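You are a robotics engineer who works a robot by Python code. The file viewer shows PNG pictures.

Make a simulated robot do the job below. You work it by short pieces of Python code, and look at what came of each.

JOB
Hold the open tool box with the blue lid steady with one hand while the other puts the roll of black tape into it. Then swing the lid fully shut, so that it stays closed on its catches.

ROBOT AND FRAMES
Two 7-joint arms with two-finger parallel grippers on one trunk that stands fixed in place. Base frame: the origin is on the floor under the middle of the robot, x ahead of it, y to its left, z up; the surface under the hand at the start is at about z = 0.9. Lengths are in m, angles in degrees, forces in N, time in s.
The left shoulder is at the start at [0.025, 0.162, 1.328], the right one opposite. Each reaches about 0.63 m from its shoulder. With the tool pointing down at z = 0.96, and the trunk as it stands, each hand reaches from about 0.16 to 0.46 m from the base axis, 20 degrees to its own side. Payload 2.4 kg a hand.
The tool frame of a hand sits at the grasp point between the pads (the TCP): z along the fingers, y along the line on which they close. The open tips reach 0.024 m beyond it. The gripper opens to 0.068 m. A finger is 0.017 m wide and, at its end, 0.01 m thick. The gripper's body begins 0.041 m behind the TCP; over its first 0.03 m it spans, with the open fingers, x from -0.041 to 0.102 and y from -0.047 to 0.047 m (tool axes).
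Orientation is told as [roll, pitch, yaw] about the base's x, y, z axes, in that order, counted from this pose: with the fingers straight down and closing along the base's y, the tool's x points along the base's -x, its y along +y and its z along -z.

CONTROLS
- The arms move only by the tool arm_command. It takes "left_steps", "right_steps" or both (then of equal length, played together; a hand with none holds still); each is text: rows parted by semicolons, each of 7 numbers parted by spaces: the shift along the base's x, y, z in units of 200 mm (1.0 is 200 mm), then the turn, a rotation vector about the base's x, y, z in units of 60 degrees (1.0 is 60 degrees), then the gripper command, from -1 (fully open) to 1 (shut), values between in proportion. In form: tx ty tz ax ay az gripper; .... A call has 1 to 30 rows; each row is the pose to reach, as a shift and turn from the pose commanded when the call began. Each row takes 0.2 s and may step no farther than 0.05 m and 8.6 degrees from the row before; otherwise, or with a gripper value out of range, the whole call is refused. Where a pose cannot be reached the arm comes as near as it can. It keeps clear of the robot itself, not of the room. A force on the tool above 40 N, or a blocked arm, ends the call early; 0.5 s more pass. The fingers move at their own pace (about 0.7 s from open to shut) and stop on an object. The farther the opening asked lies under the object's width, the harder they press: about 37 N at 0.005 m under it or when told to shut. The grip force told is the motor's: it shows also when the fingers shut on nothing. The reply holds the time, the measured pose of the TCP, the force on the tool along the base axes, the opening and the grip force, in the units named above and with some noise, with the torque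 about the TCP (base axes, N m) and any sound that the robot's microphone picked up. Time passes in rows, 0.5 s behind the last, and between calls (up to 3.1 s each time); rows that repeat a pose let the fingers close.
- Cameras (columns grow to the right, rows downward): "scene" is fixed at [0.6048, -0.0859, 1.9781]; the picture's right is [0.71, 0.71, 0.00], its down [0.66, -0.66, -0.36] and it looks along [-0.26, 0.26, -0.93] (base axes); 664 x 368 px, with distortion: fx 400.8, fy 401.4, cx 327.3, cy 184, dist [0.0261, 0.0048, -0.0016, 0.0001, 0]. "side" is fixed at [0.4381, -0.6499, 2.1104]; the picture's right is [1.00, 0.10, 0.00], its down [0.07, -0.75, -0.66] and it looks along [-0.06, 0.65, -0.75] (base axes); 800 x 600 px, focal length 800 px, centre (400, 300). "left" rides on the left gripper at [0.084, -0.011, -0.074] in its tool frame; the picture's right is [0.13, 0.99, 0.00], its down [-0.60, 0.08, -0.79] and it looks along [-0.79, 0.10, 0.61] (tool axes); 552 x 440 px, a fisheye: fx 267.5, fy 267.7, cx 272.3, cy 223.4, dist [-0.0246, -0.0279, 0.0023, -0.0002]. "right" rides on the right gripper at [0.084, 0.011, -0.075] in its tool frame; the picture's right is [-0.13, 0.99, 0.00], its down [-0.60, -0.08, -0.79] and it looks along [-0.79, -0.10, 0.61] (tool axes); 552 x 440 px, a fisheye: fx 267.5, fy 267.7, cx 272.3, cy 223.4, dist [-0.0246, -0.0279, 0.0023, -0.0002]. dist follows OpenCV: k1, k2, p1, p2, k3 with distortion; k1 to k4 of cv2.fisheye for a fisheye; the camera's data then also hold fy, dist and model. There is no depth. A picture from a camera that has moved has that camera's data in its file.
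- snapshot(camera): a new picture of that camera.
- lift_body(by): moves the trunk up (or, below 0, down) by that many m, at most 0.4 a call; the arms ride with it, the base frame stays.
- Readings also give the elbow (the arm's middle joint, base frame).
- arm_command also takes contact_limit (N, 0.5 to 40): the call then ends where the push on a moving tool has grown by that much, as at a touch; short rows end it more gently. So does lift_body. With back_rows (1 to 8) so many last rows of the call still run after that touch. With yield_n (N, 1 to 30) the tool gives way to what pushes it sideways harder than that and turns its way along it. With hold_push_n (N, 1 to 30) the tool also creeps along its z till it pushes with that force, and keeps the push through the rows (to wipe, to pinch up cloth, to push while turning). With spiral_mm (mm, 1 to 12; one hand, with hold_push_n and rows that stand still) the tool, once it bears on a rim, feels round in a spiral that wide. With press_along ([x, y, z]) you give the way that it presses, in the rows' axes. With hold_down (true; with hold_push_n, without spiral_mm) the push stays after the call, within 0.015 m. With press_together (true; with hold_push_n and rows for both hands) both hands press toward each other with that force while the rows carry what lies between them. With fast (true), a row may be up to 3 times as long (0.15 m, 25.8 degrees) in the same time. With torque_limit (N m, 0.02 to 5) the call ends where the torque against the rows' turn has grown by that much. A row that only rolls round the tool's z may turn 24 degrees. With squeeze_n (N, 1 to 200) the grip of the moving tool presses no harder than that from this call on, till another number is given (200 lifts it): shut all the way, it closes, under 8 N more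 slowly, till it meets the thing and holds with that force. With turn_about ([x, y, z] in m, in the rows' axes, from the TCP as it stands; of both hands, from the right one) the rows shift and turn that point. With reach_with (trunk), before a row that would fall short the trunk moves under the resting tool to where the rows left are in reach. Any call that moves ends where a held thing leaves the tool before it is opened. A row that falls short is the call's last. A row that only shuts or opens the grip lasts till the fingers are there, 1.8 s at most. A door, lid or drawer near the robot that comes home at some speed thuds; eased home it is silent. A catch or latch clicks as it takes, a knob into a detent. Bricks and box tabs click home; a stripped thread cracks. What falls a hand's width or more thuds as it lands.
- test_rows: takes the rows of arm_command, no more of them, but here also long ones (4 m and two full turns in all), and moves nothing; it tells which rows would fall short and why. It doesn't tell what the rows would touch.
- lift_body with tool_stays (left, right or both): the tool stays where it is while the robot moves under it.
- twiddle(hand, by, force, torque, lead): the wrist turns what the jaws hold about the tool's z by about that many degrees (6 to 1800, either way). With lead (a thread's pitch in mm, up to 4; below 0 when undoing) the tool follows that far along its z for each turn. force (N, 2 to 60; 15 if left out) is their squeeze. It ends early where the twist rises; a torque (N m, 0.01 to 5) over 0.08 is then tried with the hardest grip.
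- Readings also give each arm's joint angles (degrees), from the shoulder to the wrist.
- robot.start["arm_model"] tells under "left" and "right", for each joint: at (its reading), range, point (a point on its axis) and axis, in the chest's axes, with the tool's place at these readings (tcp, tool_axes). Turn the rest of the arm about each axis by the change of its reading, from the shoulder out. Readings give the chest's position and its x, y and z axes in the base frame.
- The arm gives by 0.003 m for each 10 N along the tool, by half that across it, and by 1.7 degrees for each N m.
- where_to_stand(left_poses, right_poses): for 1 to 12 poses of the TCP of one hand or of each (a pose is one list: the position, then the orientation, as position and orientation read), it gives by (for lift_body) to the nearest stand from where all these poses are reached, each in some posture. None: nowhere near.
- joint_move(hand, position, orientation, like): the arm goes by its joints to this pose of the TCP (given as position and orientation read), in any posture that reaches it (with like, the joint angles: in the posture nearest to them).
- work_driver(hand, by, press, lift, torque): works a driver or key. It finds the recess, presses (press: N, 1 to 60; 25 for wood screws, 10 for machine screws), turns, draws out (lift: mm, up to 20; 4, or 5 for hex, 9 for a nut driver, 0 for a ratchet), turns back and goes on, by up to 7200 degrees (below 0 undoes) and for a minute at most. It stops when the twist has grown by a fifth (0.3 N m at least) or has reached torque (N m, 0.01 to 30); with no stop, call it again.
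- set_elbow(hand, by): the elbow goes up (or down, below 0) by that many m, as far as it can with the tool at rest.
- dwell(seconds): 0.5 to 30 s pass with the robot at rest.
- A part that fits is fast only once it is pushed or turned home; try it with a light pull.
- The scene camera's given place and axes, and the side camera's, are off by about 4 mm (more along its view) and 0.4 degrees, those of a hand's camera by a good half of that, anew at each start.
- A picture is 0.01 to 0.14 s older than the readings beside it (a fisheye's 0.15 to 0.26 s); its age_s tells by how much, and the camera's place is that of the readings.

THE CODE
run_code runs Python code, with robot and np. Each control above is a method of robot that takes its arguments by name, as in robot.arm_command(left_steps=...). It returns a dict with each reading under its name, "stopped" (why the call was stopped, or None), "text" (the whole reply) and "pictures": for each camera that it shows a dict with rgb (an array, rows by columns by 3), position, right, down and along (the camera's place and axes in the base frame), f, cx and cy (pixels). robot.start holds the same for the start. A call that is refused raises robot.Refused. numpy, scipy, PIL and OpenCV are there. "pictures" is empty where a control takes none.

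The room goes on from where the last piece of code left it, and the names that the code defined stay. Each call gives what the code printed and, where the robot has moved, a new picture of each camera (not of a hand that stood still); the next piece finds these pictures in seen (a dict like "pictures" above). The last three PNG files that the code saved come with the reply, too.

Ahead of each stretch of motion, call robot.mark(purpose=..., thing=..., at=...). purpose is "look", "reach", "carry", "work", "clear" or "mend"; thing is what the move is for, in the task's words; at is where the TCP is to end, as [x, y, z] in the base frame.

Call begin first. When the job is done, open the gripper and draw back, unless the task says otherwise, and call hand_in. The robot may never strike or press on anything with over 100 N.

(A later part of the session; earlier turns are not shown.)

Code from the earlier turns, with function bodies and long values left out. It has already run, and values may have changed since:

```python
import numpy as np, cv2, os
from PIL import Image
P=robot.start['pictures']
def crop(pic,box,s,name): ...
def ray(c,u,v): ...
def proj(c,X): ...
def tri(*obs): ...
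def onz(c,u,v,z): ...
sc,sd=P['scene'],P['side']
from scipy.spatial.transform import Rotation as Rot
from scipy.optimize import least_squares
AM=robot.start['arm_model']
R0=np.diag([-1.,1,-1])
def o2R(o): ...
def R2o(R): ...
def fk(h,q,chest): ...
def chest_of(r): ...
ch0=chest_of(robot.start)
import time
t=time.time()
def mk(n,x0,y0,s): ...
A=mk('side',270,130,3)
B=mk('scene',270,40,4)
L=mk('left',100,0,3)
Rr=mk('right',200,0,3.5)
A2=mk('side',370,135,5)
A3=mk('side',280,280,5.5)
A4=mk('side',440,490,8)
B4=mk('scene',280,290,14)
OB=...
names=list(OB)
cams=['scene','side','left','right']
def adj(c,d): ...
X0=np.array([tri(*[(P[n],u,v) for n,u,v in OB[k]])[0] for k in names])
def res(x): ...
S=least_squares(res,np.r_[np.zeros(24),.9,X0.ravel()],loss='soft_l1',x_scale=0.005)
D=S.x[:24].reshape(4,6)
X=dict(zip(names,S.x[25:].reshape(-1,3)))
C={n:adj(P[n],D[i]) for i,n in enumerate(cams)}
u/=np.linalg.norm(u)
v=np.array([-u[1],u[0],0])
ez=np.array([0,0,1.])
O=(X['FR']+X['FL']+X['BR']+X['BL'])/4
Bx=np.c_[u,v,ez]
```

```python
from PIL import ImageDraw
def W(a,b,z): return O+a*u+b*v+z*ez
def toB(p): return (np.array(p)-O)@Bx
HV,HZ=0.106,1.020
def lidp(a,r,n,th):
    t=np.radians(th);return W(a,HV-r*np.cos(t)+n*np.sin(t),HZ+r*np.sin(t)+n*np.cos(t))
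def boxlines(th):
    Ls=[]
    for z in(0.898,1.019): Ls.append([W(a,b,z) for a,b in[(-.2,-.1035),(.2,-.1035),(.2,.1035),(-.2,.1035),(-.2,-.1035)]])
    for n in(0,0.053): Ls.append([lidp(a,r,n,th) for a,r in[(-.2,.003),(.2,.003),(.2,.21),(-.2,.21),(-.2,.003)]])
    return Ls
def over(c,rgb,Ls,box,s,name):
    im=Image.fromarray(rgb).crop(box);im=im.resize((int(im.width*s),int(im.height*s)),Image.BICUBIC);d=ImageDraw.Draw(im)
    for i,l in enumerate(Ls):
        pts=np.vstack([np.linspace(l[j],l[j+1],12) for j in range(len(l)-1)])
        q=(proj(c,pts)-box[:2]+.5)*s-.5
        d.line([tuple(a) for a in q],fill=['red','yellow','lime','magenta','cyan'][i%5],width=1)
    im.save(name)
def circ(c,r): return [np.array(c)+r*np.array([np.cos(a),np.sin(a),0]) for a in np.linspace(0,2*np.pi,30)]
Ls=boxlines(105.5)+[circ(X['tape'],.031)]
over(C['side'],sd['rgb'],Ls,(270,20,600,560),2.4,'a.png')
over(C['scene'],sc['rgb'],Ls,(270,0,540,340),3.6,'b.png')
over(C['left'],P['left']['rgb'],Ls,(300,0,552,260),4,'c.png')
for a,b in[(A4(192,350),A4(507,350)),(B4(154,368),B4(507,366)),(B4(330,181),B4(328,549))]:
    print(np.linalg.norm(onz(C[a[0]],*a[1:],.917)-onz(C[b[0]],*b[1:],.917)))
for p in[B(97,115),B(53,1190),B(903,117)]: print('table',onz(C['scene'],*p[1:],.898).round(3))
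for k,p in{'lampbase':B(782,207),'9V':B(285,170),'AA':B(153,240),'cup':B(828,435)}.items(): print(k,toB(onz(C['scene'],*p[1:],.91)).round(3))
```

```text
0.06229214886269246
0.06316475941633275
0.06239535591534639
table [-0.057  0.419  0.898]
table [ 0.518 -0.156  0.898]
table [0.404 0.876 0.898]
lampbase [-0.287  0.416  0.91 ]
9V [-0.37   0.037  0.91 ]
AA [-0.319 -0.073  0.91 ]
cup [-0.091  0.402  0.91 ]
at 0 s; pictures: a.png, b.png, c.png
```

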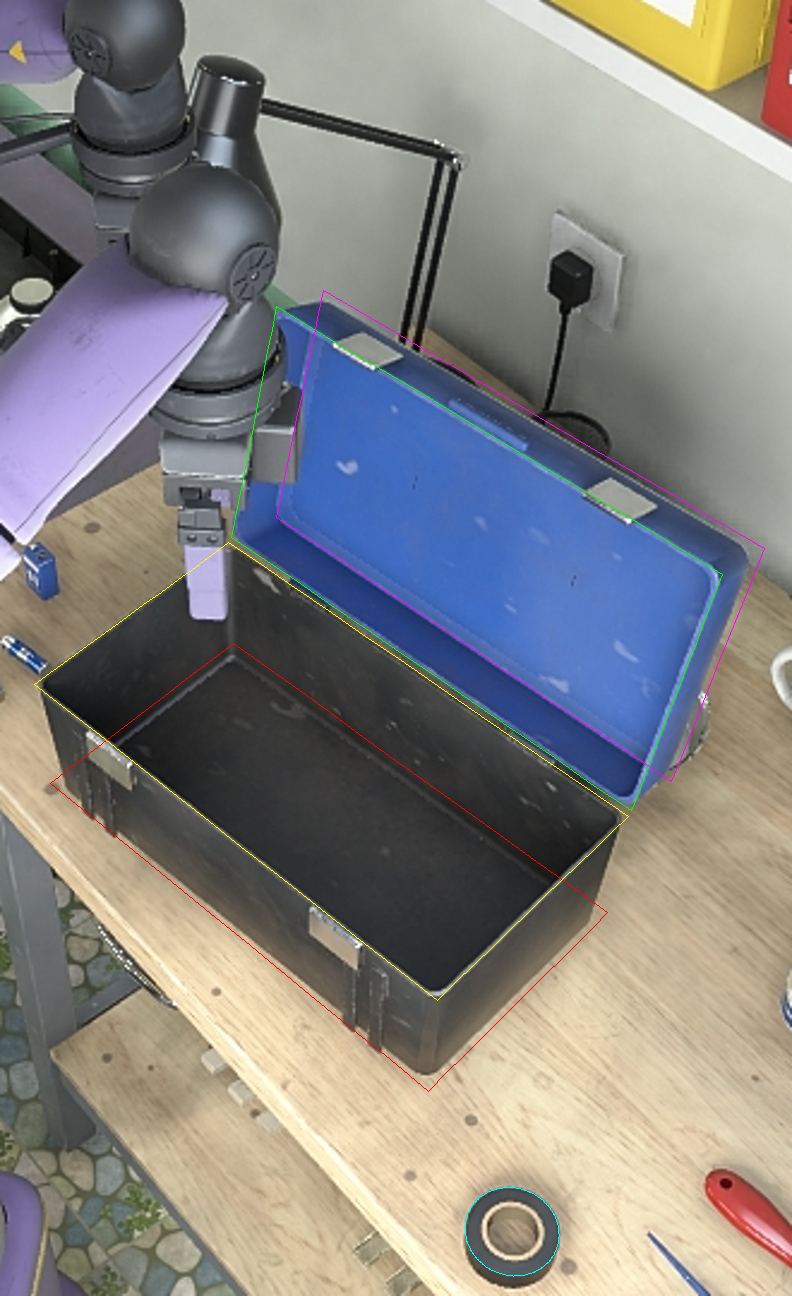

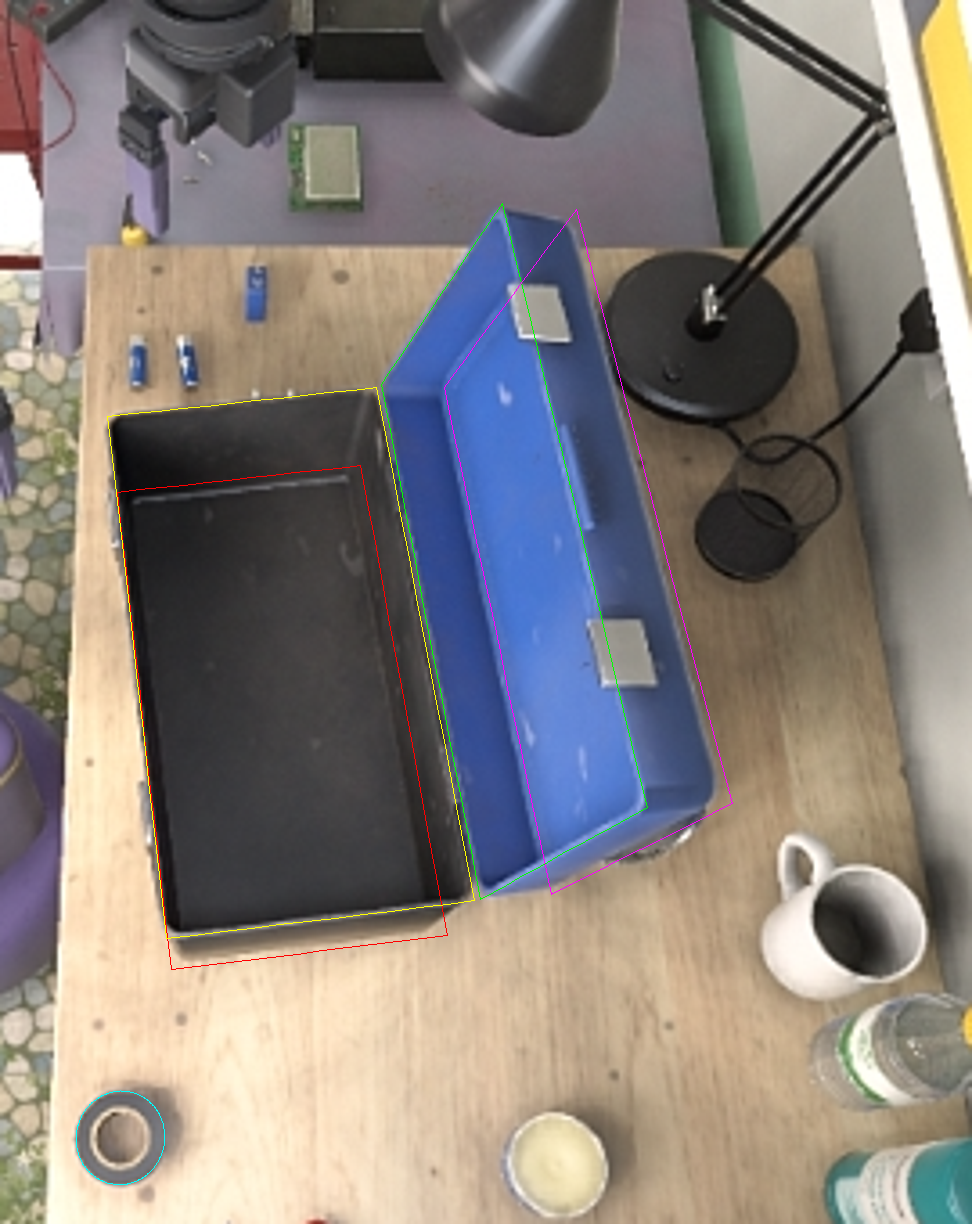

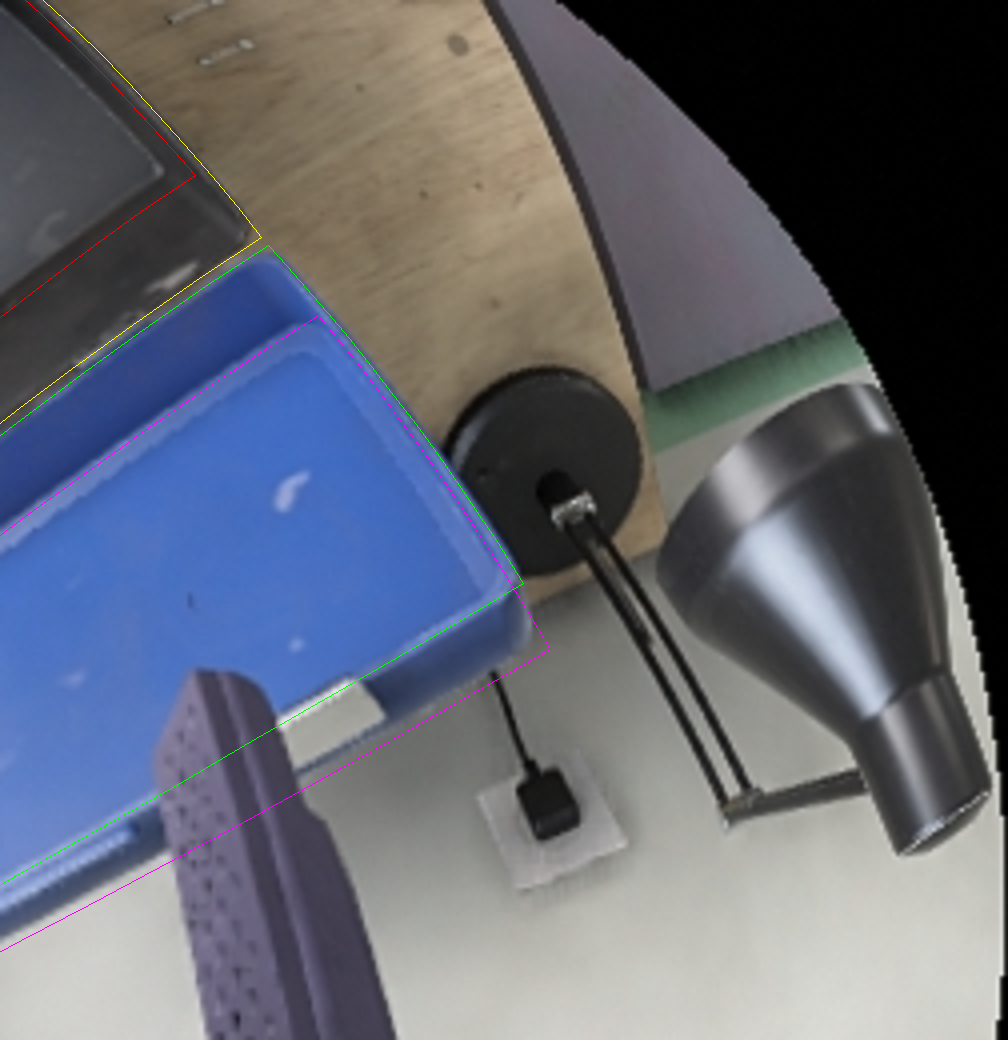

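```python
T=lambda *o:tri(*[(C[n],a,b) for n,a,b in o])
a=mk('side',270,20,2.4);b=mk('scene',270,0,3.6);l=mk('left',300,0,4)
ltop=T(a(231,74),l(945,818));lrim=T(b(520,42),l(768,478));lj=T(a(455,158),l(738,805),b(884,120))
for p in(ltop,lrim,lj): print(p,toB(p[0]).round(3))
lc=lrim[0]
Ls=[circ(lc,.055),circ([lc[0],lc[1],lc[2]+.025],.055),circ(ltop[0],.02)]
over(C['scene'],sc['rgb'],Ls,(360,0,480,80),7,'b.png')
over(C['left'],P['left']['rgb'],Ls,(430,70,552,230),6,'c.png')
def rows_to(p0,R0_,poses,gs):
    out=[]
    for (p,R),g in zip(poses,gs):
        rv=np.degrees(Rot.from_matrix(R@R0_.T).as_rotvec())/60
        out.append(' '.join('%.5f'%x for x in[*((p-p0)/.2),*rv,g]))
    return '; '.join(out)
p0=np.array(robot.start['right_position']);Rs=o2R(robot.start['right_orientation'])
for d in(0.44,0.45,0.455,0.46,0.47):
    R=o2R([0,22,-170]);w=np.array([.025,-.162,1.328])+d*np.array([np.cos(.17),np.sin(.17),0]);p=w+.166*R[:,2]
    r=robot.test_rows(right_steps=rows_to(p0,Rs,[(p,R)],[-1]));print(d,r['text'])
print(r.keys())
```

```text
(array([0.2586, 0.5975, 1.3395]), [0.0009, 0.0009]) [-0.31   0.229  1.34 ]
(array([0.2284, 0.5789, 1.216 ]), [0.0084, 0.0084]) [-0.322  0.196  1.216]
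(array([0.4236, 0.7625, 1.1652]), [0.0028, 0.0014, 0.0025]) [-0.28   0.461  1.165]
0.44 every row is in reach
0.45 every row is in reach
0.455 every row is in reach
0.46 every row is in reach
0.47 right hand would fall short: row 1 (row 1: the arm is stretched; short by 0.007 m and 3.0 degrees; no clear posture reaches the last pose from here; it does with the tool turned by [3.0, -15.0, 0.0] degrees about the base axes; with reach_with the robot looks for a place from which the rows are in reach)
dict_keys(['stopped', 'text', 'right hand would fall short', 'pictures'])
at 0 s; pictures: scene, side, b.png, c.png
```

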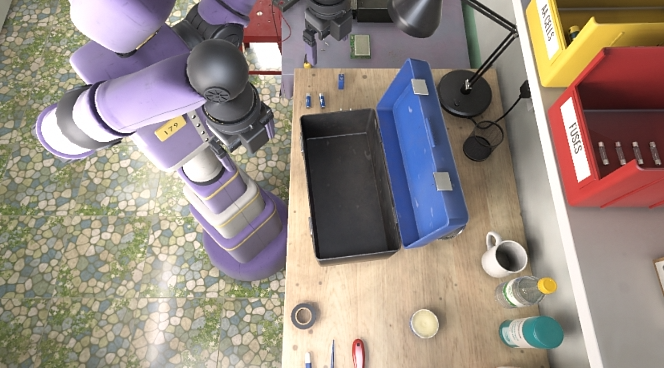

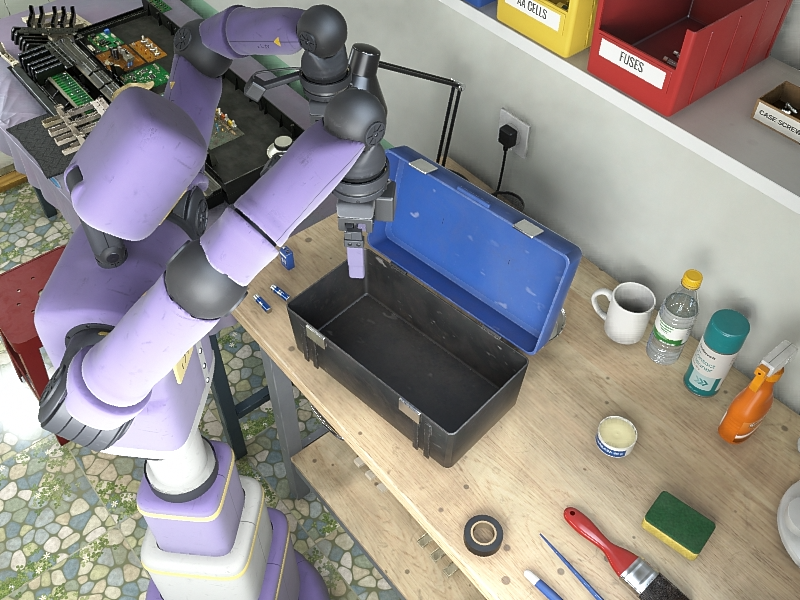

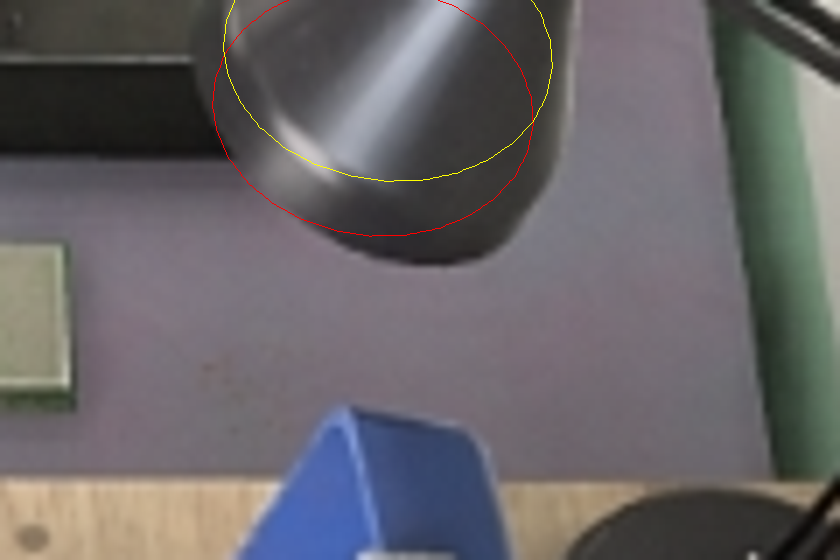

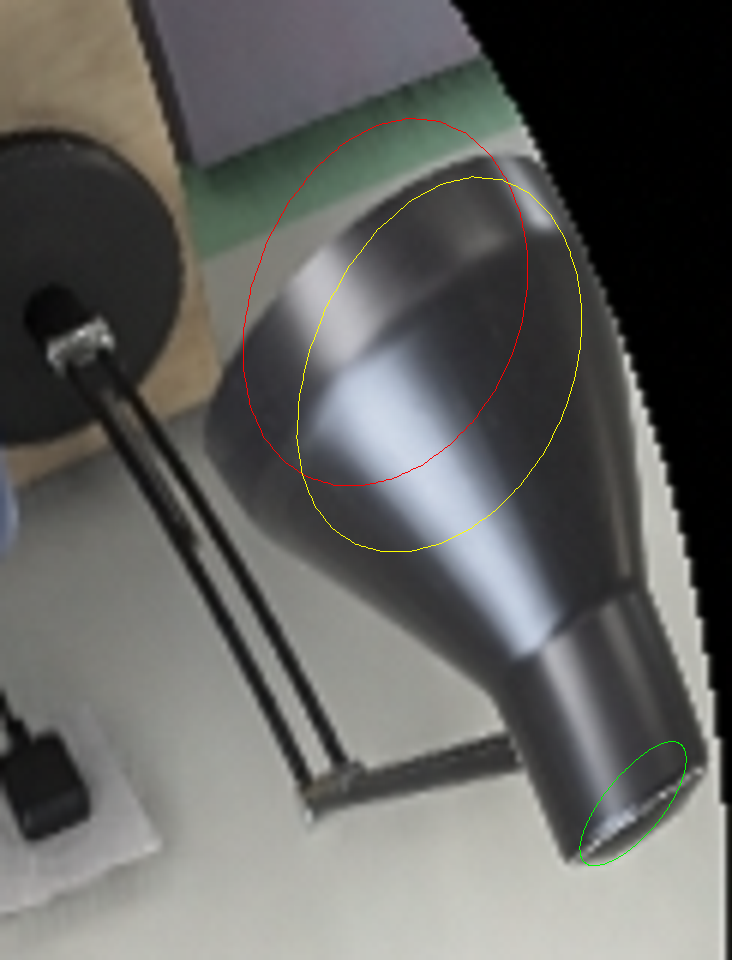

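```python
def frame(z,x):
    z=np.array(z,float);z/=np.linalg.norm(z);x=np.array(x,float);x=x-z*(x@z);x/=np.linalg.norm(x);return np.c_[x,np.cross(z,x),z]
def swivel(h,pt):
    s,e,w=pt[1],pt[3],pt[5];a=(w-s)/np.linalg.norm(w-s);up=ez-a*(a@ez);up/=np.linalg.norm(up);out=np.cross(up,a)*(1 if h=='left' else -1)
    return np.degrees(np.arctan2((e-s)@up,(e-s)@out))
def ik(h,p,R,q0,chest,sw=None):
    lo,hi=np.array(AM[h]['range']).T
    def f(q):
        pp,RR,pt=fk(h,q,chest)
        r=list((pp-p)*1000)+list(np.degrees(Rot.from_matrix(RR@R.T).as_rotvec())*3)+list((q-q0)*0.003)
        if sw is not None:r.append((swivel(h,pt)-sw)*.05)
        return r
    s=least_squares(f,np.clip(q0,lo+1e-3,hi-1e-3),bounds=(lo,hi));pt=fk(h,s.x,chest)[2]
    return s.x,np.linalg.norm(s.fun[:6]),pt
def interp(a,b,n):
    rv=Rot.from_matrix(b[1]@a[1].T).as_rotvec()
    return [(a[0]+(b[0]-a[0])*t,Rot.from_rotvec(rv*t).as_matrix()@a[1]) for t in np.arange(1,n+1)/n]
def sim(h,q,keys,chest):
    q=np.array(q,float);p,R,pt=fk(h,q,chest);cur=(p,R);s0=swivel(h,pt)
    for name,k,sw in keys:
        m=0
        for i,(p,R) in enumerate(interp(cur,k,6)):
            q,e,pt=ik(h,p,R,q,chest,None if sw is None else s0+(sw-s0)*(i+1)/6);m=max(m,e)
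        cur=k;s0=swivel(h,pt)
        print('%-8s'%name,q.round(0),'err %.1f'%m,'sw %.0f'%s0,'el',toB(pt[3]).round(3),'wr',toB(pt[5]).round(3))
    return q
ch1=(ch0[0]+[.018,0,-.2],ch0[1])
def lidpose(th,r,a=-.195,mis=8,phi=0,n=.026):
    t=np.radians(th);rad=-np.cos(t)*v+np.sin(t)*ez;nn=np.sin(t)*v+np.cos(t)*ez
    f=np.radians(phi);z=np.cos(f)*u-np.sin(f)*rad;x=-np.cos(f)*rad-np.sin(f)*u;m=np.radians(mis)
    return lidp(a,r,n,th),frame(np.cos(m)*z+np.sin(m)*nn,x)
for nm,hold in[('end -v',(W(-.198,-.02,1.012),frame(-ez,-v))),('end +v',(W(-.198,-.03,1.012),frame(-ez,v))),('front',(W(-.17,-.1,1.02),frame(-ez,-u)))]:
    print(nm)
    sim('left',robot.start['left_joint angles'],[('hold',hold,20),('up',(hold[0]+.05*ez,hold[1]),20),('pre',lidpose(105.5,.105,-.24),20),('lid',lidpose(105.5,.105),20),('l60',lidpose(60,.17),20),('l5',lidpose(5,.17,mis=0),20)],ch1)
def tilted(d,t):
    t=np.radians(t);d=np.array(d,float);d/=np.linalg.norm(d);return frame(np.sin(t)*d-np.cos(t)*ez,d)
d1=np.array([np.cos(.16),np.sin(.16),0])
for mid in(90,-90):
    sim('right',robot.start['right_joint angles'],[('mid',(np.array([.42,-.05,1.12]),o2R([0,0,mid])),40),('pick',(np.array([.512,-.086,.925]),tilted(d1,22)),20),('over',(W(0.02,-.01,1.08),tilted(v,22)),20),('put',(W(0.02,-.01,.93),tilted(v,22)),20)],ch1)
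```

```text
end -v
hold     [  43.  122.  -45.  133.  -71.   76. -110.] err 0.0 sw 20 el [-0.393 -0.117  1.224] wr [-0.198 -0.02   1.178]
up       [  40.  127.  -33.  128.  -60.   82. -114.] err 0.0 sw 20 el [-0.389 -0.132  1.246] wr [-0.198 -0.02   1.228]
pre      [ 170.  128. -103.  102.  -83.   81. -172.] err 109.8 sw -68 el [-0.354 -0.097  1.002] wr [-0.358  0.046  1.173]
lid      [ 170.  127. -112.  107.  -87.   71. -172.] err 108.0 sw -61 el [-0.351 -0.093  1.004] wr [-0.315  0.051  1.168]
l60      [  63.  136.  -76.  109. -150.  -59. -137.] err 103.0 sw 20 el [-0.432 -0.183  1.208] wr [-0.359  0.024  1.169]
l5       [  71.  147.  -89.  130. -164.  -56. -172.] err 93.1 sw 20 el [-0.445 -0.233  1.194] wr [-0.348 -0.045  1.127]
end +v
hold     [ -66.  128.   77.  144.  -67.  115. -172.] err 205.8 sw 11 el [-0.194 -0.015  1.188] wr [-0.04  -0.173  1.163]
up       [ -66.  124.  117.  144.  -36.  115. -172.] err 205.2 sw -6 el [-0.22  -0.017  1.198] wr [-0.096 -0.188  1.269]
pre      [  16.   49.   74.   98.  -90.  102. -172.] err 214.2 sw -93 el [-0.301 -0.065  0.996] wr [-0.372  0.054  1.169]
lid      [   5.   50.   65.  104.  -90.   84. -172.] err 106.0 sw -75 el [-0.32  -0.078  0.993] wr [-0.322  0.057  1.17 ]
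l60      [ -66.   49.   76.  114. -164.  -45. -133.] err 105.7 sw -14 el [-0.433 -0.167  1.069] wr [-0.326  0.025  1.098]
l5       [ -66.   42.   60.  114. -164.  -69. -172.] err 140.3 sw -6 el [-0.437 -0.197  1.053] wr [-3.370e-01 -1.000e-03  1.022e+00]
front
hold     [  89.  101.  -67.  144.  -68.  102. -172.] err 21.5 sw -8 el [-0.378 -0.071  1.139] wr [-0.162 -0.072  1.191]
up       [  54.  108.  -21.  144.  -56.  100. -172.] err 19.3 sw -3 el [-0.385 -0.087  1.186] wr [-0.169 -0.095  1.238]
pre      [ 170.  128. -103.  102.  -83.   81. -172.] err 109.8 sw -68 el [-0.354 -0.097  1.002] wr [-0.358  0.046  1.173]
lid      [ 170.  127. -112.  107.  -87.   71. -172.] err 108.0 sw -61 el [-0.351 -0.093  1.004] wr [-0.315  0.051  1.168]
l60      [  63.  136.  -76.  109. -150.  -59. -137.] err 103.0 sw 20 el [-0.432 -0.183  1.208] wr [-0.359  0.024  1.169]
l5       [  71.  147.  -89.  130. -164.  -56. -172.] err 93.1 sw 20 el [-0.445 -0.233  1.194] wr [-0.348 -0.045  1.127]
mid      [  98.   20.  -64.   94.  -89.  115. -172.] err 97.3 sw -16 el [ 0.203 -0.409  1.169] wr [ 0.14  -0.223  1.274]
pick     [ 110.   13. -147.   82. -164.    3. -172.] err 181.7 sw 54 el [ 0.192 -0.394  1.184] wr [ 0.237 -0.23   1.041]
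over     [ 155.  -23. -139.   81. -164.  -35. -172.] err 170.4 sw 89 el [ 0.006 -0.349  1.311] wr [ 0.029 -0.139  1.24 ]
put      [ 135.  -23. -143.   90. -164.  -13. -172.] err 140.3 sw 77 el [ 0.052 -0.314  1.261] wr [ 0.049 -0.147  1.114]
mid      [ 130.    9. -123.   60.  -45.   90.  -50.] err 0.0 sw 40 el [ 0.15  -0.395  1.266] wr [ 0.215 -0.184  1.286]
pick     [  96.   20. -112.   65.  -91.   55.   39.] err 0.0 sw 20 el [ 0.205 -0.407  1.137] wr [ 0.267 -0.201  1.079]
over     [111. -23. -90.  47. -78.  75.  20.] err 2.1 sw 15 el [ 0.069 -0.29   1.2  ] wr [ 0.021 -0.075  1.233]
put      [  93.  -23. -106.   53.  -88.   57.   26.] err 0.0 sw 16 el [ 0.08  -0.282  1.127] wr [ 0.02  -0.072  1.084]
at 0 s; pictures: none, as the robot has not moved
```

```python
hold=(W(-.198,-.035,1.012),frame(-ez,v))
for sw in(0,20,45):
    print('sw',sw)
    sim('left',robot.start['left_joint angles'],[('mid',(W(-.15,-.03,1.13),o2R([0,0,116])),sw),('hold',hold,sw),('up',(hold[0]+.05*ez,hold[1]),sw),('pre',lidpose(105.5,.105,-.24),sw),('lid',lidpose(105.5,.105),sw),('l60',lidpose(60,.16),sw),('l30',lidpose(30,.17,mis=0),sw),('l5',lidpose(5,.17,mis=0),sw),('out',lidpose(5,.17,-.245,mis=0),sw)],ch1)
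for a_ in(.05,.08):
  for sw in(10,30):
    d2=v+.12*u
    sim('right',robot.start['right_joint angles'],[('mid',(np.array([.42,-.05,1.12]),o2R([0,0,-90])),40),('pick',(np.array([.512,-.086,.925]),tilted(d1,22)),sw),('over',(W(a_,-.02,1.065),tilted(d2,22)),sw),('put',(W(a_,-.005,.93),tilted(d2,22)),sw)],ch1)
```

```text
sw 0
mid      [ 21. 111.  11. 118. -57. 106. -33.] err 0.0 sw 0 el [-0.354 -0.075  1.221] wr [-0.15  -0.03   1.296]
hold     [ 76. 113. -64. 137. -77.  94.  78.] err 0.0 sw 0 el [-0.407 -0.107  1.158] wr [-0.198 -0.035  1.178]
up       [ 63. 115. -41. 132. -66.  98.  76.] err 0.0 sw -0 el [-0.403 -0.11   1.186] wr [-0.198 -0.035  1.228]
pre      [ 94. 106. -94.  58.  -2.  79. 105.] err 0.0 sw 0 el [-0.392 -0.085  1.124] wr [-0.404  0.137  1.12 ]
lid      [ 95. 106. -94.  68.  -3.  67. 105.] err 0.0 sw 0 el [-0.39  -0.083  1.124] wr [-0.359  0.137  1.12 ]
l60      [ 86. 132. -81. 108.   7.  54.  61.] err 0.0 sw -0 el [-0.444 -0.177  1.145] wr [-0.359  0.028  1.16 ]
l30      [ 91. 144. -90. 124.  -0.  58.  30.] err 0.0 sw -0 el [-0.454 -0.23   1.128] wr [-0.361 -0.028  1.127]
l5       [  81.  147. -108.  129.    7.   59.  -23.] err 0.1 sw 19 el [-0.453 -0.241  1.152] wr [-0.361 -0.061  1.061]
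out      [  68.  147. -110.  119.   15.   75.  -34.] err 0.1 sw 36 el [-0.445 -0.235  1.195] wr [-0.411 -0.061  1.061]
sw 20
mid      [ 23. 127.  -3. 118. -49.  92. -43.] err 0.0 sw 20 el [-0.354 -0.114  1.271] wr [-0.15  -0.03   1.296]
hold     [ 45. 124. -46. 137. -71.  75.  72.] err 0.0 sw 20 el [-0.396 -0.124  1.225] wr [-0.198 -0.035  1.178]
up       [ 43. 129. -33. 132. -59.  82.  68.] err 0.0 sw 20 el [-0.393 -0.139  1.247] wr [-0.198 -0.035  1.228]
pre      [ 61. 107. -80.  58.  17.  80.  95.] err 0.0 sw 20 el [-0.388 -0.082  1.154] wr [-0.404  0.137  1.12 ]
lid      [ 56. 107. -73.  68.  18.  69.  93.] err 0.0 sw 20 el [-0.385 -0.08   1.161] wr [-0.359  0.137  1.12 ]
l60      [ 63. 134. -77. 108.  29.  59.  42.] err 0.0 sw 20 el [-0.432 -0.177  1.203] wr [-0.359  0.028  1.16 ]
l30      [ 70. 145. -88. 124.  19.  61.   9.] err 0.0 sw 20 el [-0.445 -0.224  1.193] wr [-0.361 -0.028  1.127]
l5       [  81.  147. -108.  129.    7.   59.  -23.] err 0.0 sw 20 el [-0.453 -0.241  1.154] wr [-0.361 -0.061  1.061]
out      [  68.  147. -110.  119.   15.   75.  -34.] err 0.0 sw 36 el [-0.445 -0.235  1.195] wr [-0.411 -0.061  1.061]
sw 45
mid      [ 19. 147. -14. 118. -36.  77. -59.] err 0.0 sw 44 el [-0.326 -0.163  1.323] wr [-0.15  -0.03   1.296]
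hold     [ 23. 141. -40. 137. -59.  54.  61.] err 0.0 sw 45 el [-0.35  -0.144  1.298] wr [-0.198 -0.035  1.178]
up       [ 27. 147. -34. 132. -47.  63.  53.] err 0.0 sw 44 el [-0.351 -0.173  1.311] wr [-0.198 -0.035  1.228]
pre      [ 26. 110. -68.  58.  40.  86.  84.] err 0.0 sw 45 el [-0.37  -0.073  1.186] wr [-0.404  0.137  1.12 ]
lid      [ 19. 113. -59.  68.  43.  76.  80.] err 0.0 sw 45 el [-0.362 -0.071  1.2  ] wr [-0.359  0.137  1.12 ]
l60      [ 37. 139. -75. 108.  50.  73.  25.] err 0.0 sw 45 el [-0.394 -0.164  1.265] wr [-0.359  0.028  1.16 ]
l30      [ 44. 146. -87. 124.  38.  72. -12.] err 0.0 sw 45 el [-0.408 -0.199  1.262] wr [-0.361 -0.028  1.127]
l5       [  55.  141. -105.  129.   28.   66.  -48.] err 0.0 sw 45 el [-0.43  -0.197  1.223] wr [-0.361 -0.061  1.061]
out      [  59.  144. -110.  119.   22.   77.  -43.] err 0.0 sw 45 el [-0.436 -0.217  1.217] wr [-0.411 -0.061  1.061]
mid      [ 130.    9. -123.   60.  -45.   90.  -50.] err 0.0 sw 40 el [ 0.15  -0.395  1.266] wr [ 0.215 -0.184  1.286]
pick     [  90.   21. -102.   65.  -99.   61.   39.] err 0.0 sw 10 el [ 0.207 -0.411  1.12 ] wr [ 0.267 -0.201  1.079]
over     [107. -18. -89.  53. -85.  76.  27.] err 0.0 sw 10 el [ 0.092 -0.296  1.189] wr [ 0.043 -0.082  1.219]
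put      [  90.  -22. -102.   47.  -93.   61.   27.] err 0.0 sw 10 el [ 0.082 -0.283  1.117] wr [ 0.043 -0.067  1.084]
mid      [ 130.    9. -123.   60.  -45.   90.  -50.] err 0.0 sw 40 el [ 0.15  -0.395  1.266] wr [ 0.215 -0.184  1.286]
pick     [ 101.   18. -122.   65.  -83.   50.   39.] err 0.0 sw 30 el [ 0.201 -0.4    1.153] wr [ 0.267 -0.201  1.079]
over     [ 116.  -19. -104.   53.  -67.   67.   25.] err 0.0 sw 30 el [ 0.082 -0.301  1.214] wr [ 0.043 -0.082  1.219]
put      [  93.  -23. -108.   47.  -87.   58.   27.] err 0.1 sw 17 el [ 0.08  -0.282  1.125] wr [ 0.043 -0.067  1.084]
mid      [ 130.    9. -123.   60.  -45.   90.  -50.] err 0.0 sw 40 el [ 0.15  -0.395  1.266] wr [ 0.215 -0.184  1.286]
pick     [  90.   21. -102.   65.  -99.   61.   39.] err 0.0 sw 10 el [ 0.207 -0.411  1.12 ] wr [ 0.267 -0.201  1.079]
over     [107. -16. -90.  49. -84.  76.  21.] err 0.0 sw 10 el [ 0.099 -0.3    1.188] wr [ 0.073 -0.082  1.219]
put      [  89.  -21. -102.   43.  -90.   60.   20.] err 0.0 sw 10 el [ 0.088 -0.286  1.115] wr [ 0.073 -0.067  1.084]
mid      [ 130.    9. -123.   60.  -45.   90.  -50.] err 0.0 sw 40 el [ 0.15  -0.395  1.266] wr [ 0.215 -0.184  1.286]
pick     [ 101.   18. -122.   65.  -83.   50.   39.] err 0.0 sw 30 el [ 0.201 -0.4    1.153] wr [ 0.267 -0.201  1.079]
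over     [ 115.  -17. -106.   49.  -65.   68.   19.] err 0.0 sw 30 el [ 0.09  -0.303  1.211] wr [ 0.073 -0.082  1.219]
put      [  96.  -23. -118.   43.  -71.   53.   19.] err 0.0 sw 30 el [ 0.082 -0.283  1.135] wr [ 0.073 -0.067  1.084]
at 0 s; pictures: none, as the robot has not moved
```

```python
robot.mark(purpose='reach',thing='tool box with the blue lid',at=[float(x) for x in hold[0]])
r=robot.lift_body(by=-0.2);print(r['text']);last=r
```

```text
time_s: 3.0
left_position: [0.2512, 0.2658, 1.2029]
left_orientation: [0.0, 0.0, 0.0]
left_force: [-0.2, -0.6, 0.3]
left_ft_torque: [0.0, 0.0, 0.01]
left_opening: 0.0678
left_grasp_force: 0.1
left_joint angles: [3.4, 123.7, 37.8, 101.0, -46.8, 111.6, -147.9]
left_elbow: [0.0682, 0.3499, 1.2735]
right_position: [0.3268, 0.0235, 1.2472]
right_orientation: [0.1, -0.1, 0.0]
right_force: [-0.1, 0.8, -0.4]
right_ft_torque: [-0.02, 0.03, 0.04]
right_opening: 0.0678
right_grasp_force: 0.0
right_joint angles: [144.0, -1.3, -96.4, 48.7, -46.5, 115.1, -122.7]
right_elbow: [0.2026, -0.131, 1.3049]
trunk travel left (down, up): [-0.34, 0.509]
chest position: [0.026, 0.0024, 1.1285]
chest axes: [[0.9955, -0.0002, -0.0946], [0.0, 1.0, -0.002], [0.0946, 0.002, 0.9955]]
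at 3 s; pictures: scene, right, left, side
```

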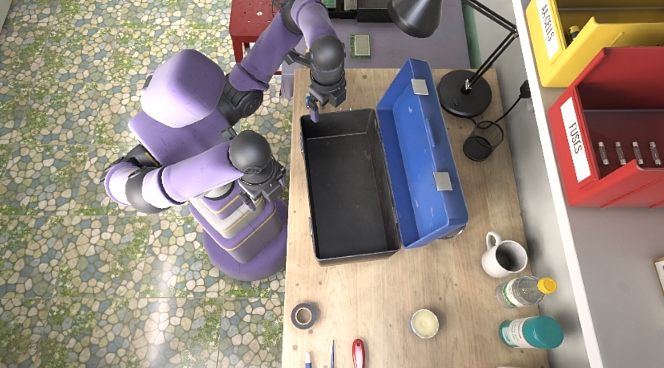

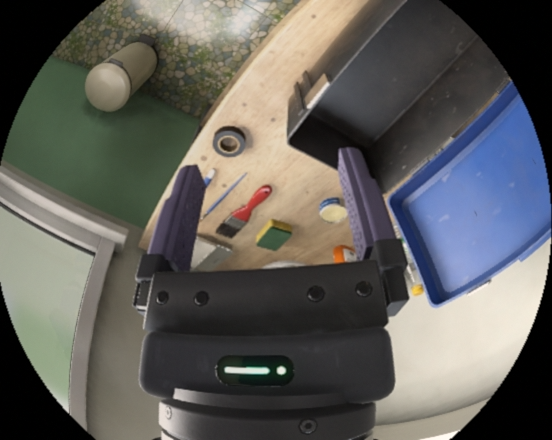

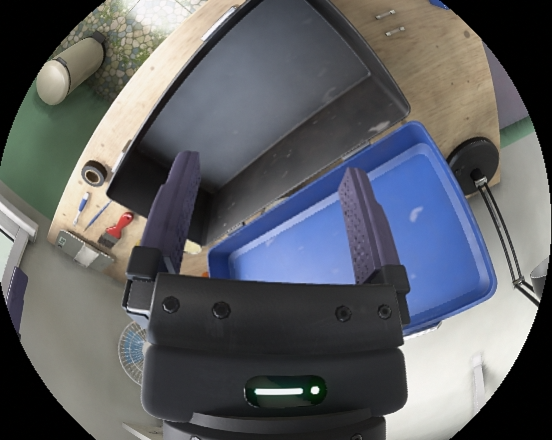

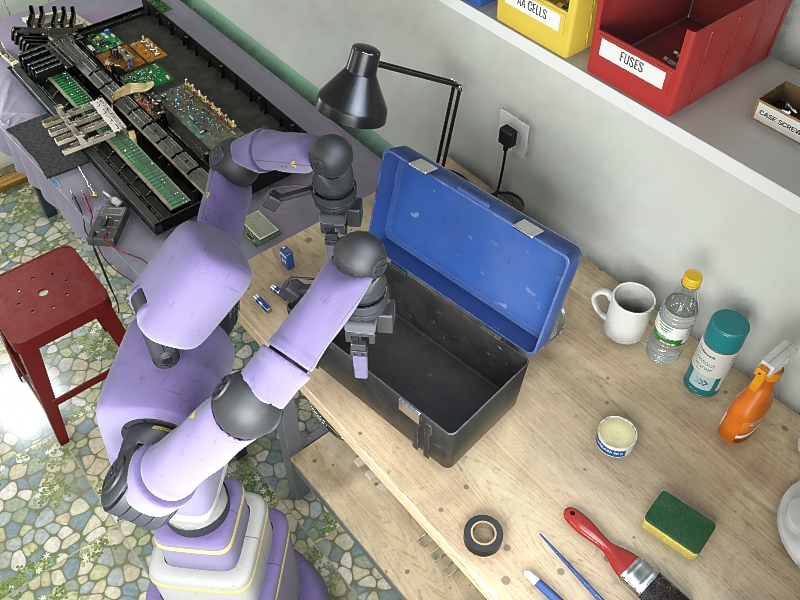

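```python
P1=dict(seen);r1=last
def pose(r,h): return np.array(r[h+'_position']),o2R(r[h+'_orientation'])
def toolgrid(p,R):
    Ls=[]
    for x in(-.041,0,.05,.102,.13): Ls.append([p+R@np.array([x,0,z]) for z in(.024,-.166)])
    for z in(0,-.041,-.071,-.1,-.13): Ls.append([p+R@np.array([x,0,z]) for x in(-.041,.13)])
    return Ls
Ls=toolgrid(*pose(last,'left'))+toolgrid(*pose(last,'right'))
over(C['side'],seen['side']['rgb'],Ls,(250,130,420,390),4.5,'a.png')
crop(seen['side'],(250,130,420,390),4.5,'b.png')
def shade(c,top,r):
    ax=(top-c)/np.linalg.norm(top-c);F=frame(ax,u);return [c+r*(F[:,0]*np.cos(t)+F[:,1]*np.sin(t)) for t in np.linspace(0,2*np.pi,30)]
lr=T(('side',351,113),b(520,55),l(768,478));print(lr,toB(lr[0]))
over(C['side'],seen['side']['rgb'],[shade(lr[0],ltop[0],.065)],(290,30,420,160),6,'c.png')
```

```text
(array([0.23  , 0.5795, 1.2132]), [0.0033, 0.0032, 0.0064]) [-0.32117365  0.19732139  1.2132    ]
at 3 s; pictures: a.png, b.png, c.png
```

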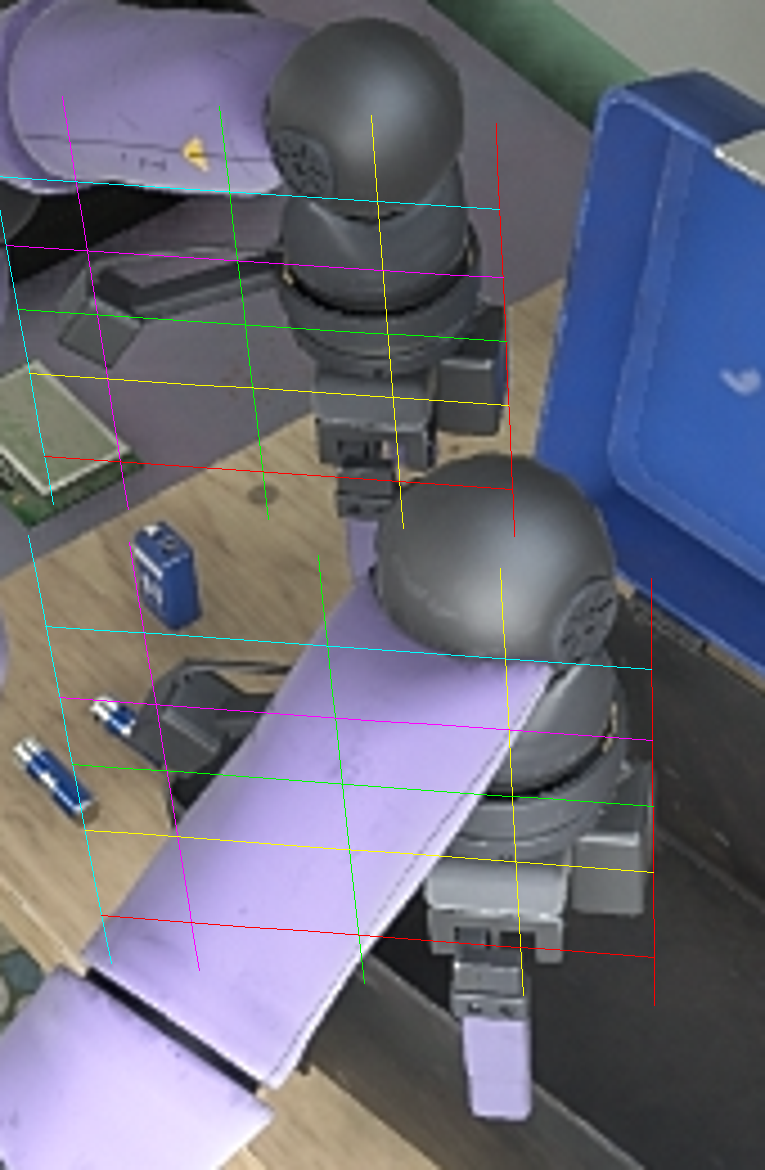

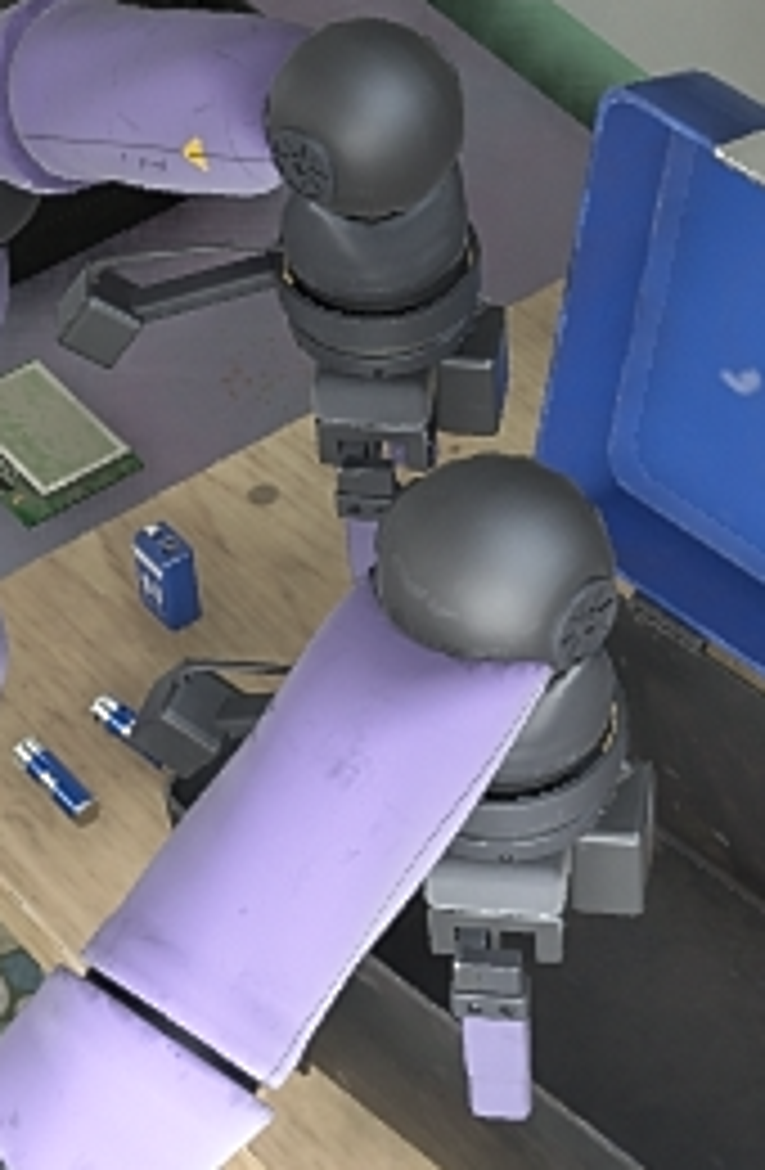

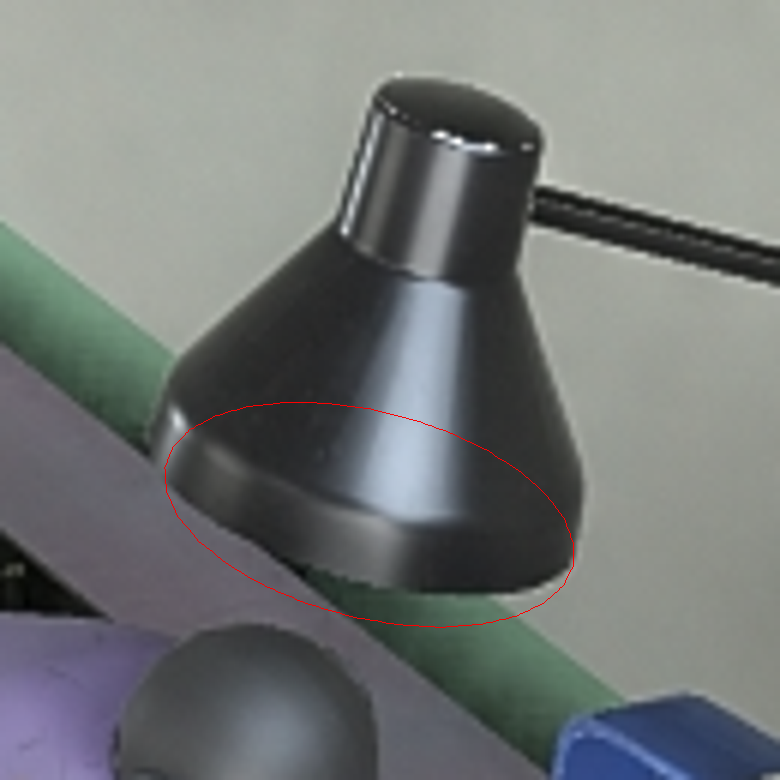

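```python
ch1=chest_of(last)
cmd={h:pose(last,h) for h in('left','right')}
sm=lambda t:t*t*(3-2*t)
def ramp(n,k=3):
    w=np.ones(n)
    for i in range(k): w[i]=w[-1-i]=(i+1)/(k+1)
    return np.cumsum(w)/w.sum()
def bez(pts,t):
    pts=[np.array(p,float) for p in pts]
    while len(pts)>1: pts=[a+(b-a)*t for a,b in zip(pts,pts[1:])]
    return pts[0]
Rz=lambda a:Rot.from_euler('z',a,degrees=True).as_matrix()
yawL=np.degrees(np.arctan2(v[1],v[0]))+180
tape=X['tape'].copy()
pickp=np.array([tape[0],tape[1],.9265])-.007*d1
N=30
pl=[(bez([cmd['left'][0],W(-.198,-.035,1.16),W(-.198,-.035,1.065)],sm(t)),Rz(yawL*s)@R0) for t,s in zip(np.arange(1,N+1)/N,ramp(N,2))]
axr=np.cross(d1,ez)
pr=[(bez([cmd['right'][0],pickp+[-.03,0,.2],pickp+[0,0,.055]],sm(t)),Rot.from_rotvec(axr*np.radians(22*sm(min(1,t*1.5)))).as_matrix()@Rz((np.degrees(.16)-180)*s)@R0) for t,s in zip(np.arange(1,N+1)/N,ramp(N,4))]
print(np.abs(pr[-1][1]-tilted(d1,22)).max())
g_of=lambda w:1-2*w/.0678
gl=[-1+(g_of(.04)+1)*sm(t) for t in np.arange(1,N+1)/N]
ls=rows_to(*cmd['left'],pl,gl);rs=rows_to(*cmd['right'],pr,[-1]*N)
print(robot.test_rows(left_steps=ls,right_steps=rs)['text'])
for h,pp in(('left',pl),('right',pr)):
    sim(h,last[h+'_joint angles'],[(str(i),pp[i],None) for i in range(4,N,5)],ch1)
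```

```text
2.498001805406602e-16
left hand would fall short: row 23, 24, 25, 26, 27, 28, 29, 30 (row 23: joint 6, 7 at its end (1 is at the shoulder); short by 0.003 m and 155.0 degrees; another posture of the arm reaches the last pose; with reach_with the robot looks for a place from which the rows are in reach)
4        [   9.  124.   29.  103.  -47.  109. -119.] err 0.0 sw 10 el [-0.321 -0.09   1.273] wr [-0.124 -0.037  1.362]
9        [ 23. 123.  14. 109. -48. 106. -81.] err 0.0 sw 9 el [-0.348 -0.102  1.264] wr [-0.151 -0.036  1.343]
14       [ 36. 126.  -6. 117. -49.  99. -45.] err 0.0 sw 13 el [-0.373 -0.125  1.26 ] wr [-0.177 -0.036  1.313]
19       [ 40. 135. -22. 124. -49.  86. -12.] err 0.0 sw 24 el [-0.38  -0.154  1.275] wr [-0.192 -0.035  1.277]
24       [ 35. 144. -31. 130. -47.  71.  23.] err 0.0 sw 38 el [-0.364 -0.172  1.299] wr [-0.198 -0.035  1.245]
29       [ 31. 147. -34. 131. -46.  64.  53.] err 0.0 sw 44 el [-0.352 -0.175  1.311] wr [-0.198 -0.035  1.231]
4        [ 143.    2. -102.   53.  -48.  108. -107.] err 0.0 sw 32 el [ 0.106 -0.39   1.3  ] wr [ 0.116 -0.189  1.395]
9        [ 141.   11. -111.   66.  -53.   91.  -78.] err 0.0 sw 34 el [ 0.136 -0.415  1.291] wr [ 0.161 -0.201  1.346]
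14       [ 136.   17. -122.   74.  -59.   72.  -47.] err 0.0 sw 37 el [ 0.161 -0.428  1.272] wr [ 0.208 -0.211  1.278]
19       [ 130.   17. -130.   74.  -62.   57.  -17.] err 0.0 sw 41 el [ 0.176 -0.419  1.246] wr [ 0.243 -0.211  1.209]
24       [ 123.   14. -137.   69.  -60.   49.   13.] err 0.0 sw 46 el [ 0.181 -0.402  1.221] wr [ 0.262 -0.205  1.157]
29       [ 121.   12. -140.   66.  -58.   46.   31.] err 0.0 sw 50 el [ 0.18  -0.393  1.211] wr [ 0.266 -0.202  1.135]
at 3 s; pictures: scene, side
```

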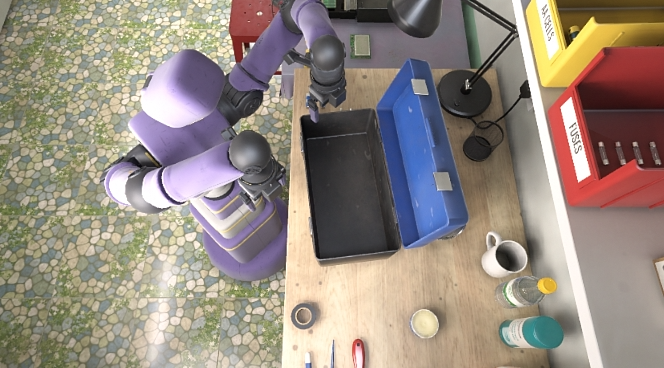

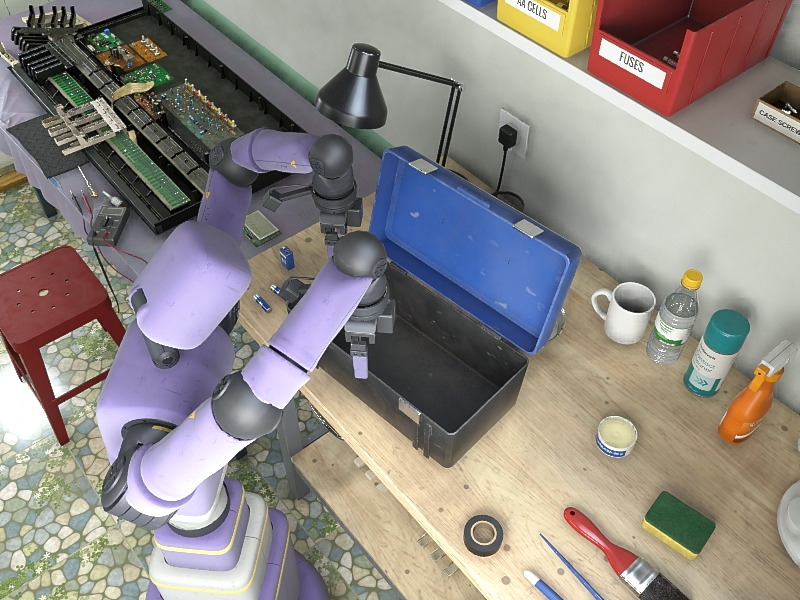

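```python
def rows_to(p0,R0_,poses,gs):
    out=[];prev=np.zeros(3)
    for (p,R),g in zip(poses,gs):
        rv=np.degrees(Rot.from_matrix(R@R0_.T).as_rotvec());n=np.linalg.norm(rv)
        if n>1:
            alt=rv*(n-360)/n
            if np.linalg.norm(alt-prev)<np.linalg.norm(rv-prev): rv=alt
        prev=rv
        out.append(' '.join('%.5f'%x for x in[*((p-p0)/.2),*(rv/60),np.clip(g,-1,1)]))
    return '; '.join(out)
def steps(h,pp):
    a=[cmd[h]]+list(pp)
    return round(max(np.linalg.norm(x[0]-y[0]) for x,y in zip(a,a[1:])),4),round(max(np.degrees(Rot.from_matrix(x[1]@y[1].T).magnitude()) for x,y in zip(a,a[1:])),2)
def args(left,right):
    k={}
    for h,s in(('left',left),('right',right)):
        if s is not None:
            pp,g=s;g=[g]*len(pp) if np.isscalar(g) else g
            k[h+'_steps']=rows_to(*cmd[h],pp,g)
    return k
def test(left=None,right=None):
    for h,s in(('left',left),('right',right)):
        if s is not None: print(h,len(s[0]),steps(h,s[0]))
    t=robot.test_rows(**args(left,right))['text'];print(t);return t.startswith('every row')
def go(left=None,right=None,**kw):
    global last
    r=robot.arm_command(**args(left,right),**kw);last=r
    for h,s in(('left',left),('right',right)):
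        if s is not None:
            cmd[h]=s[0][-1] if r['stopped'] is None else pose(r,h)
            print(h,'aim',s[0][-1][0].round(4),R2o(s[0][-1][1]).round(1),'box',toB(r[h+'_position']).round(4))
    print(r['text']);return r
fl=lambda p:[round(float(x),4) for x in p]
test((pl,gl),(pr,-1))
```

```text
left 30 (np.float64(0.0081), np.float64(8.29))
right 30 (np.float64(0.0177), np.float64(6.77))
every row is in reach
at 3 s; pictures: scene, side
```

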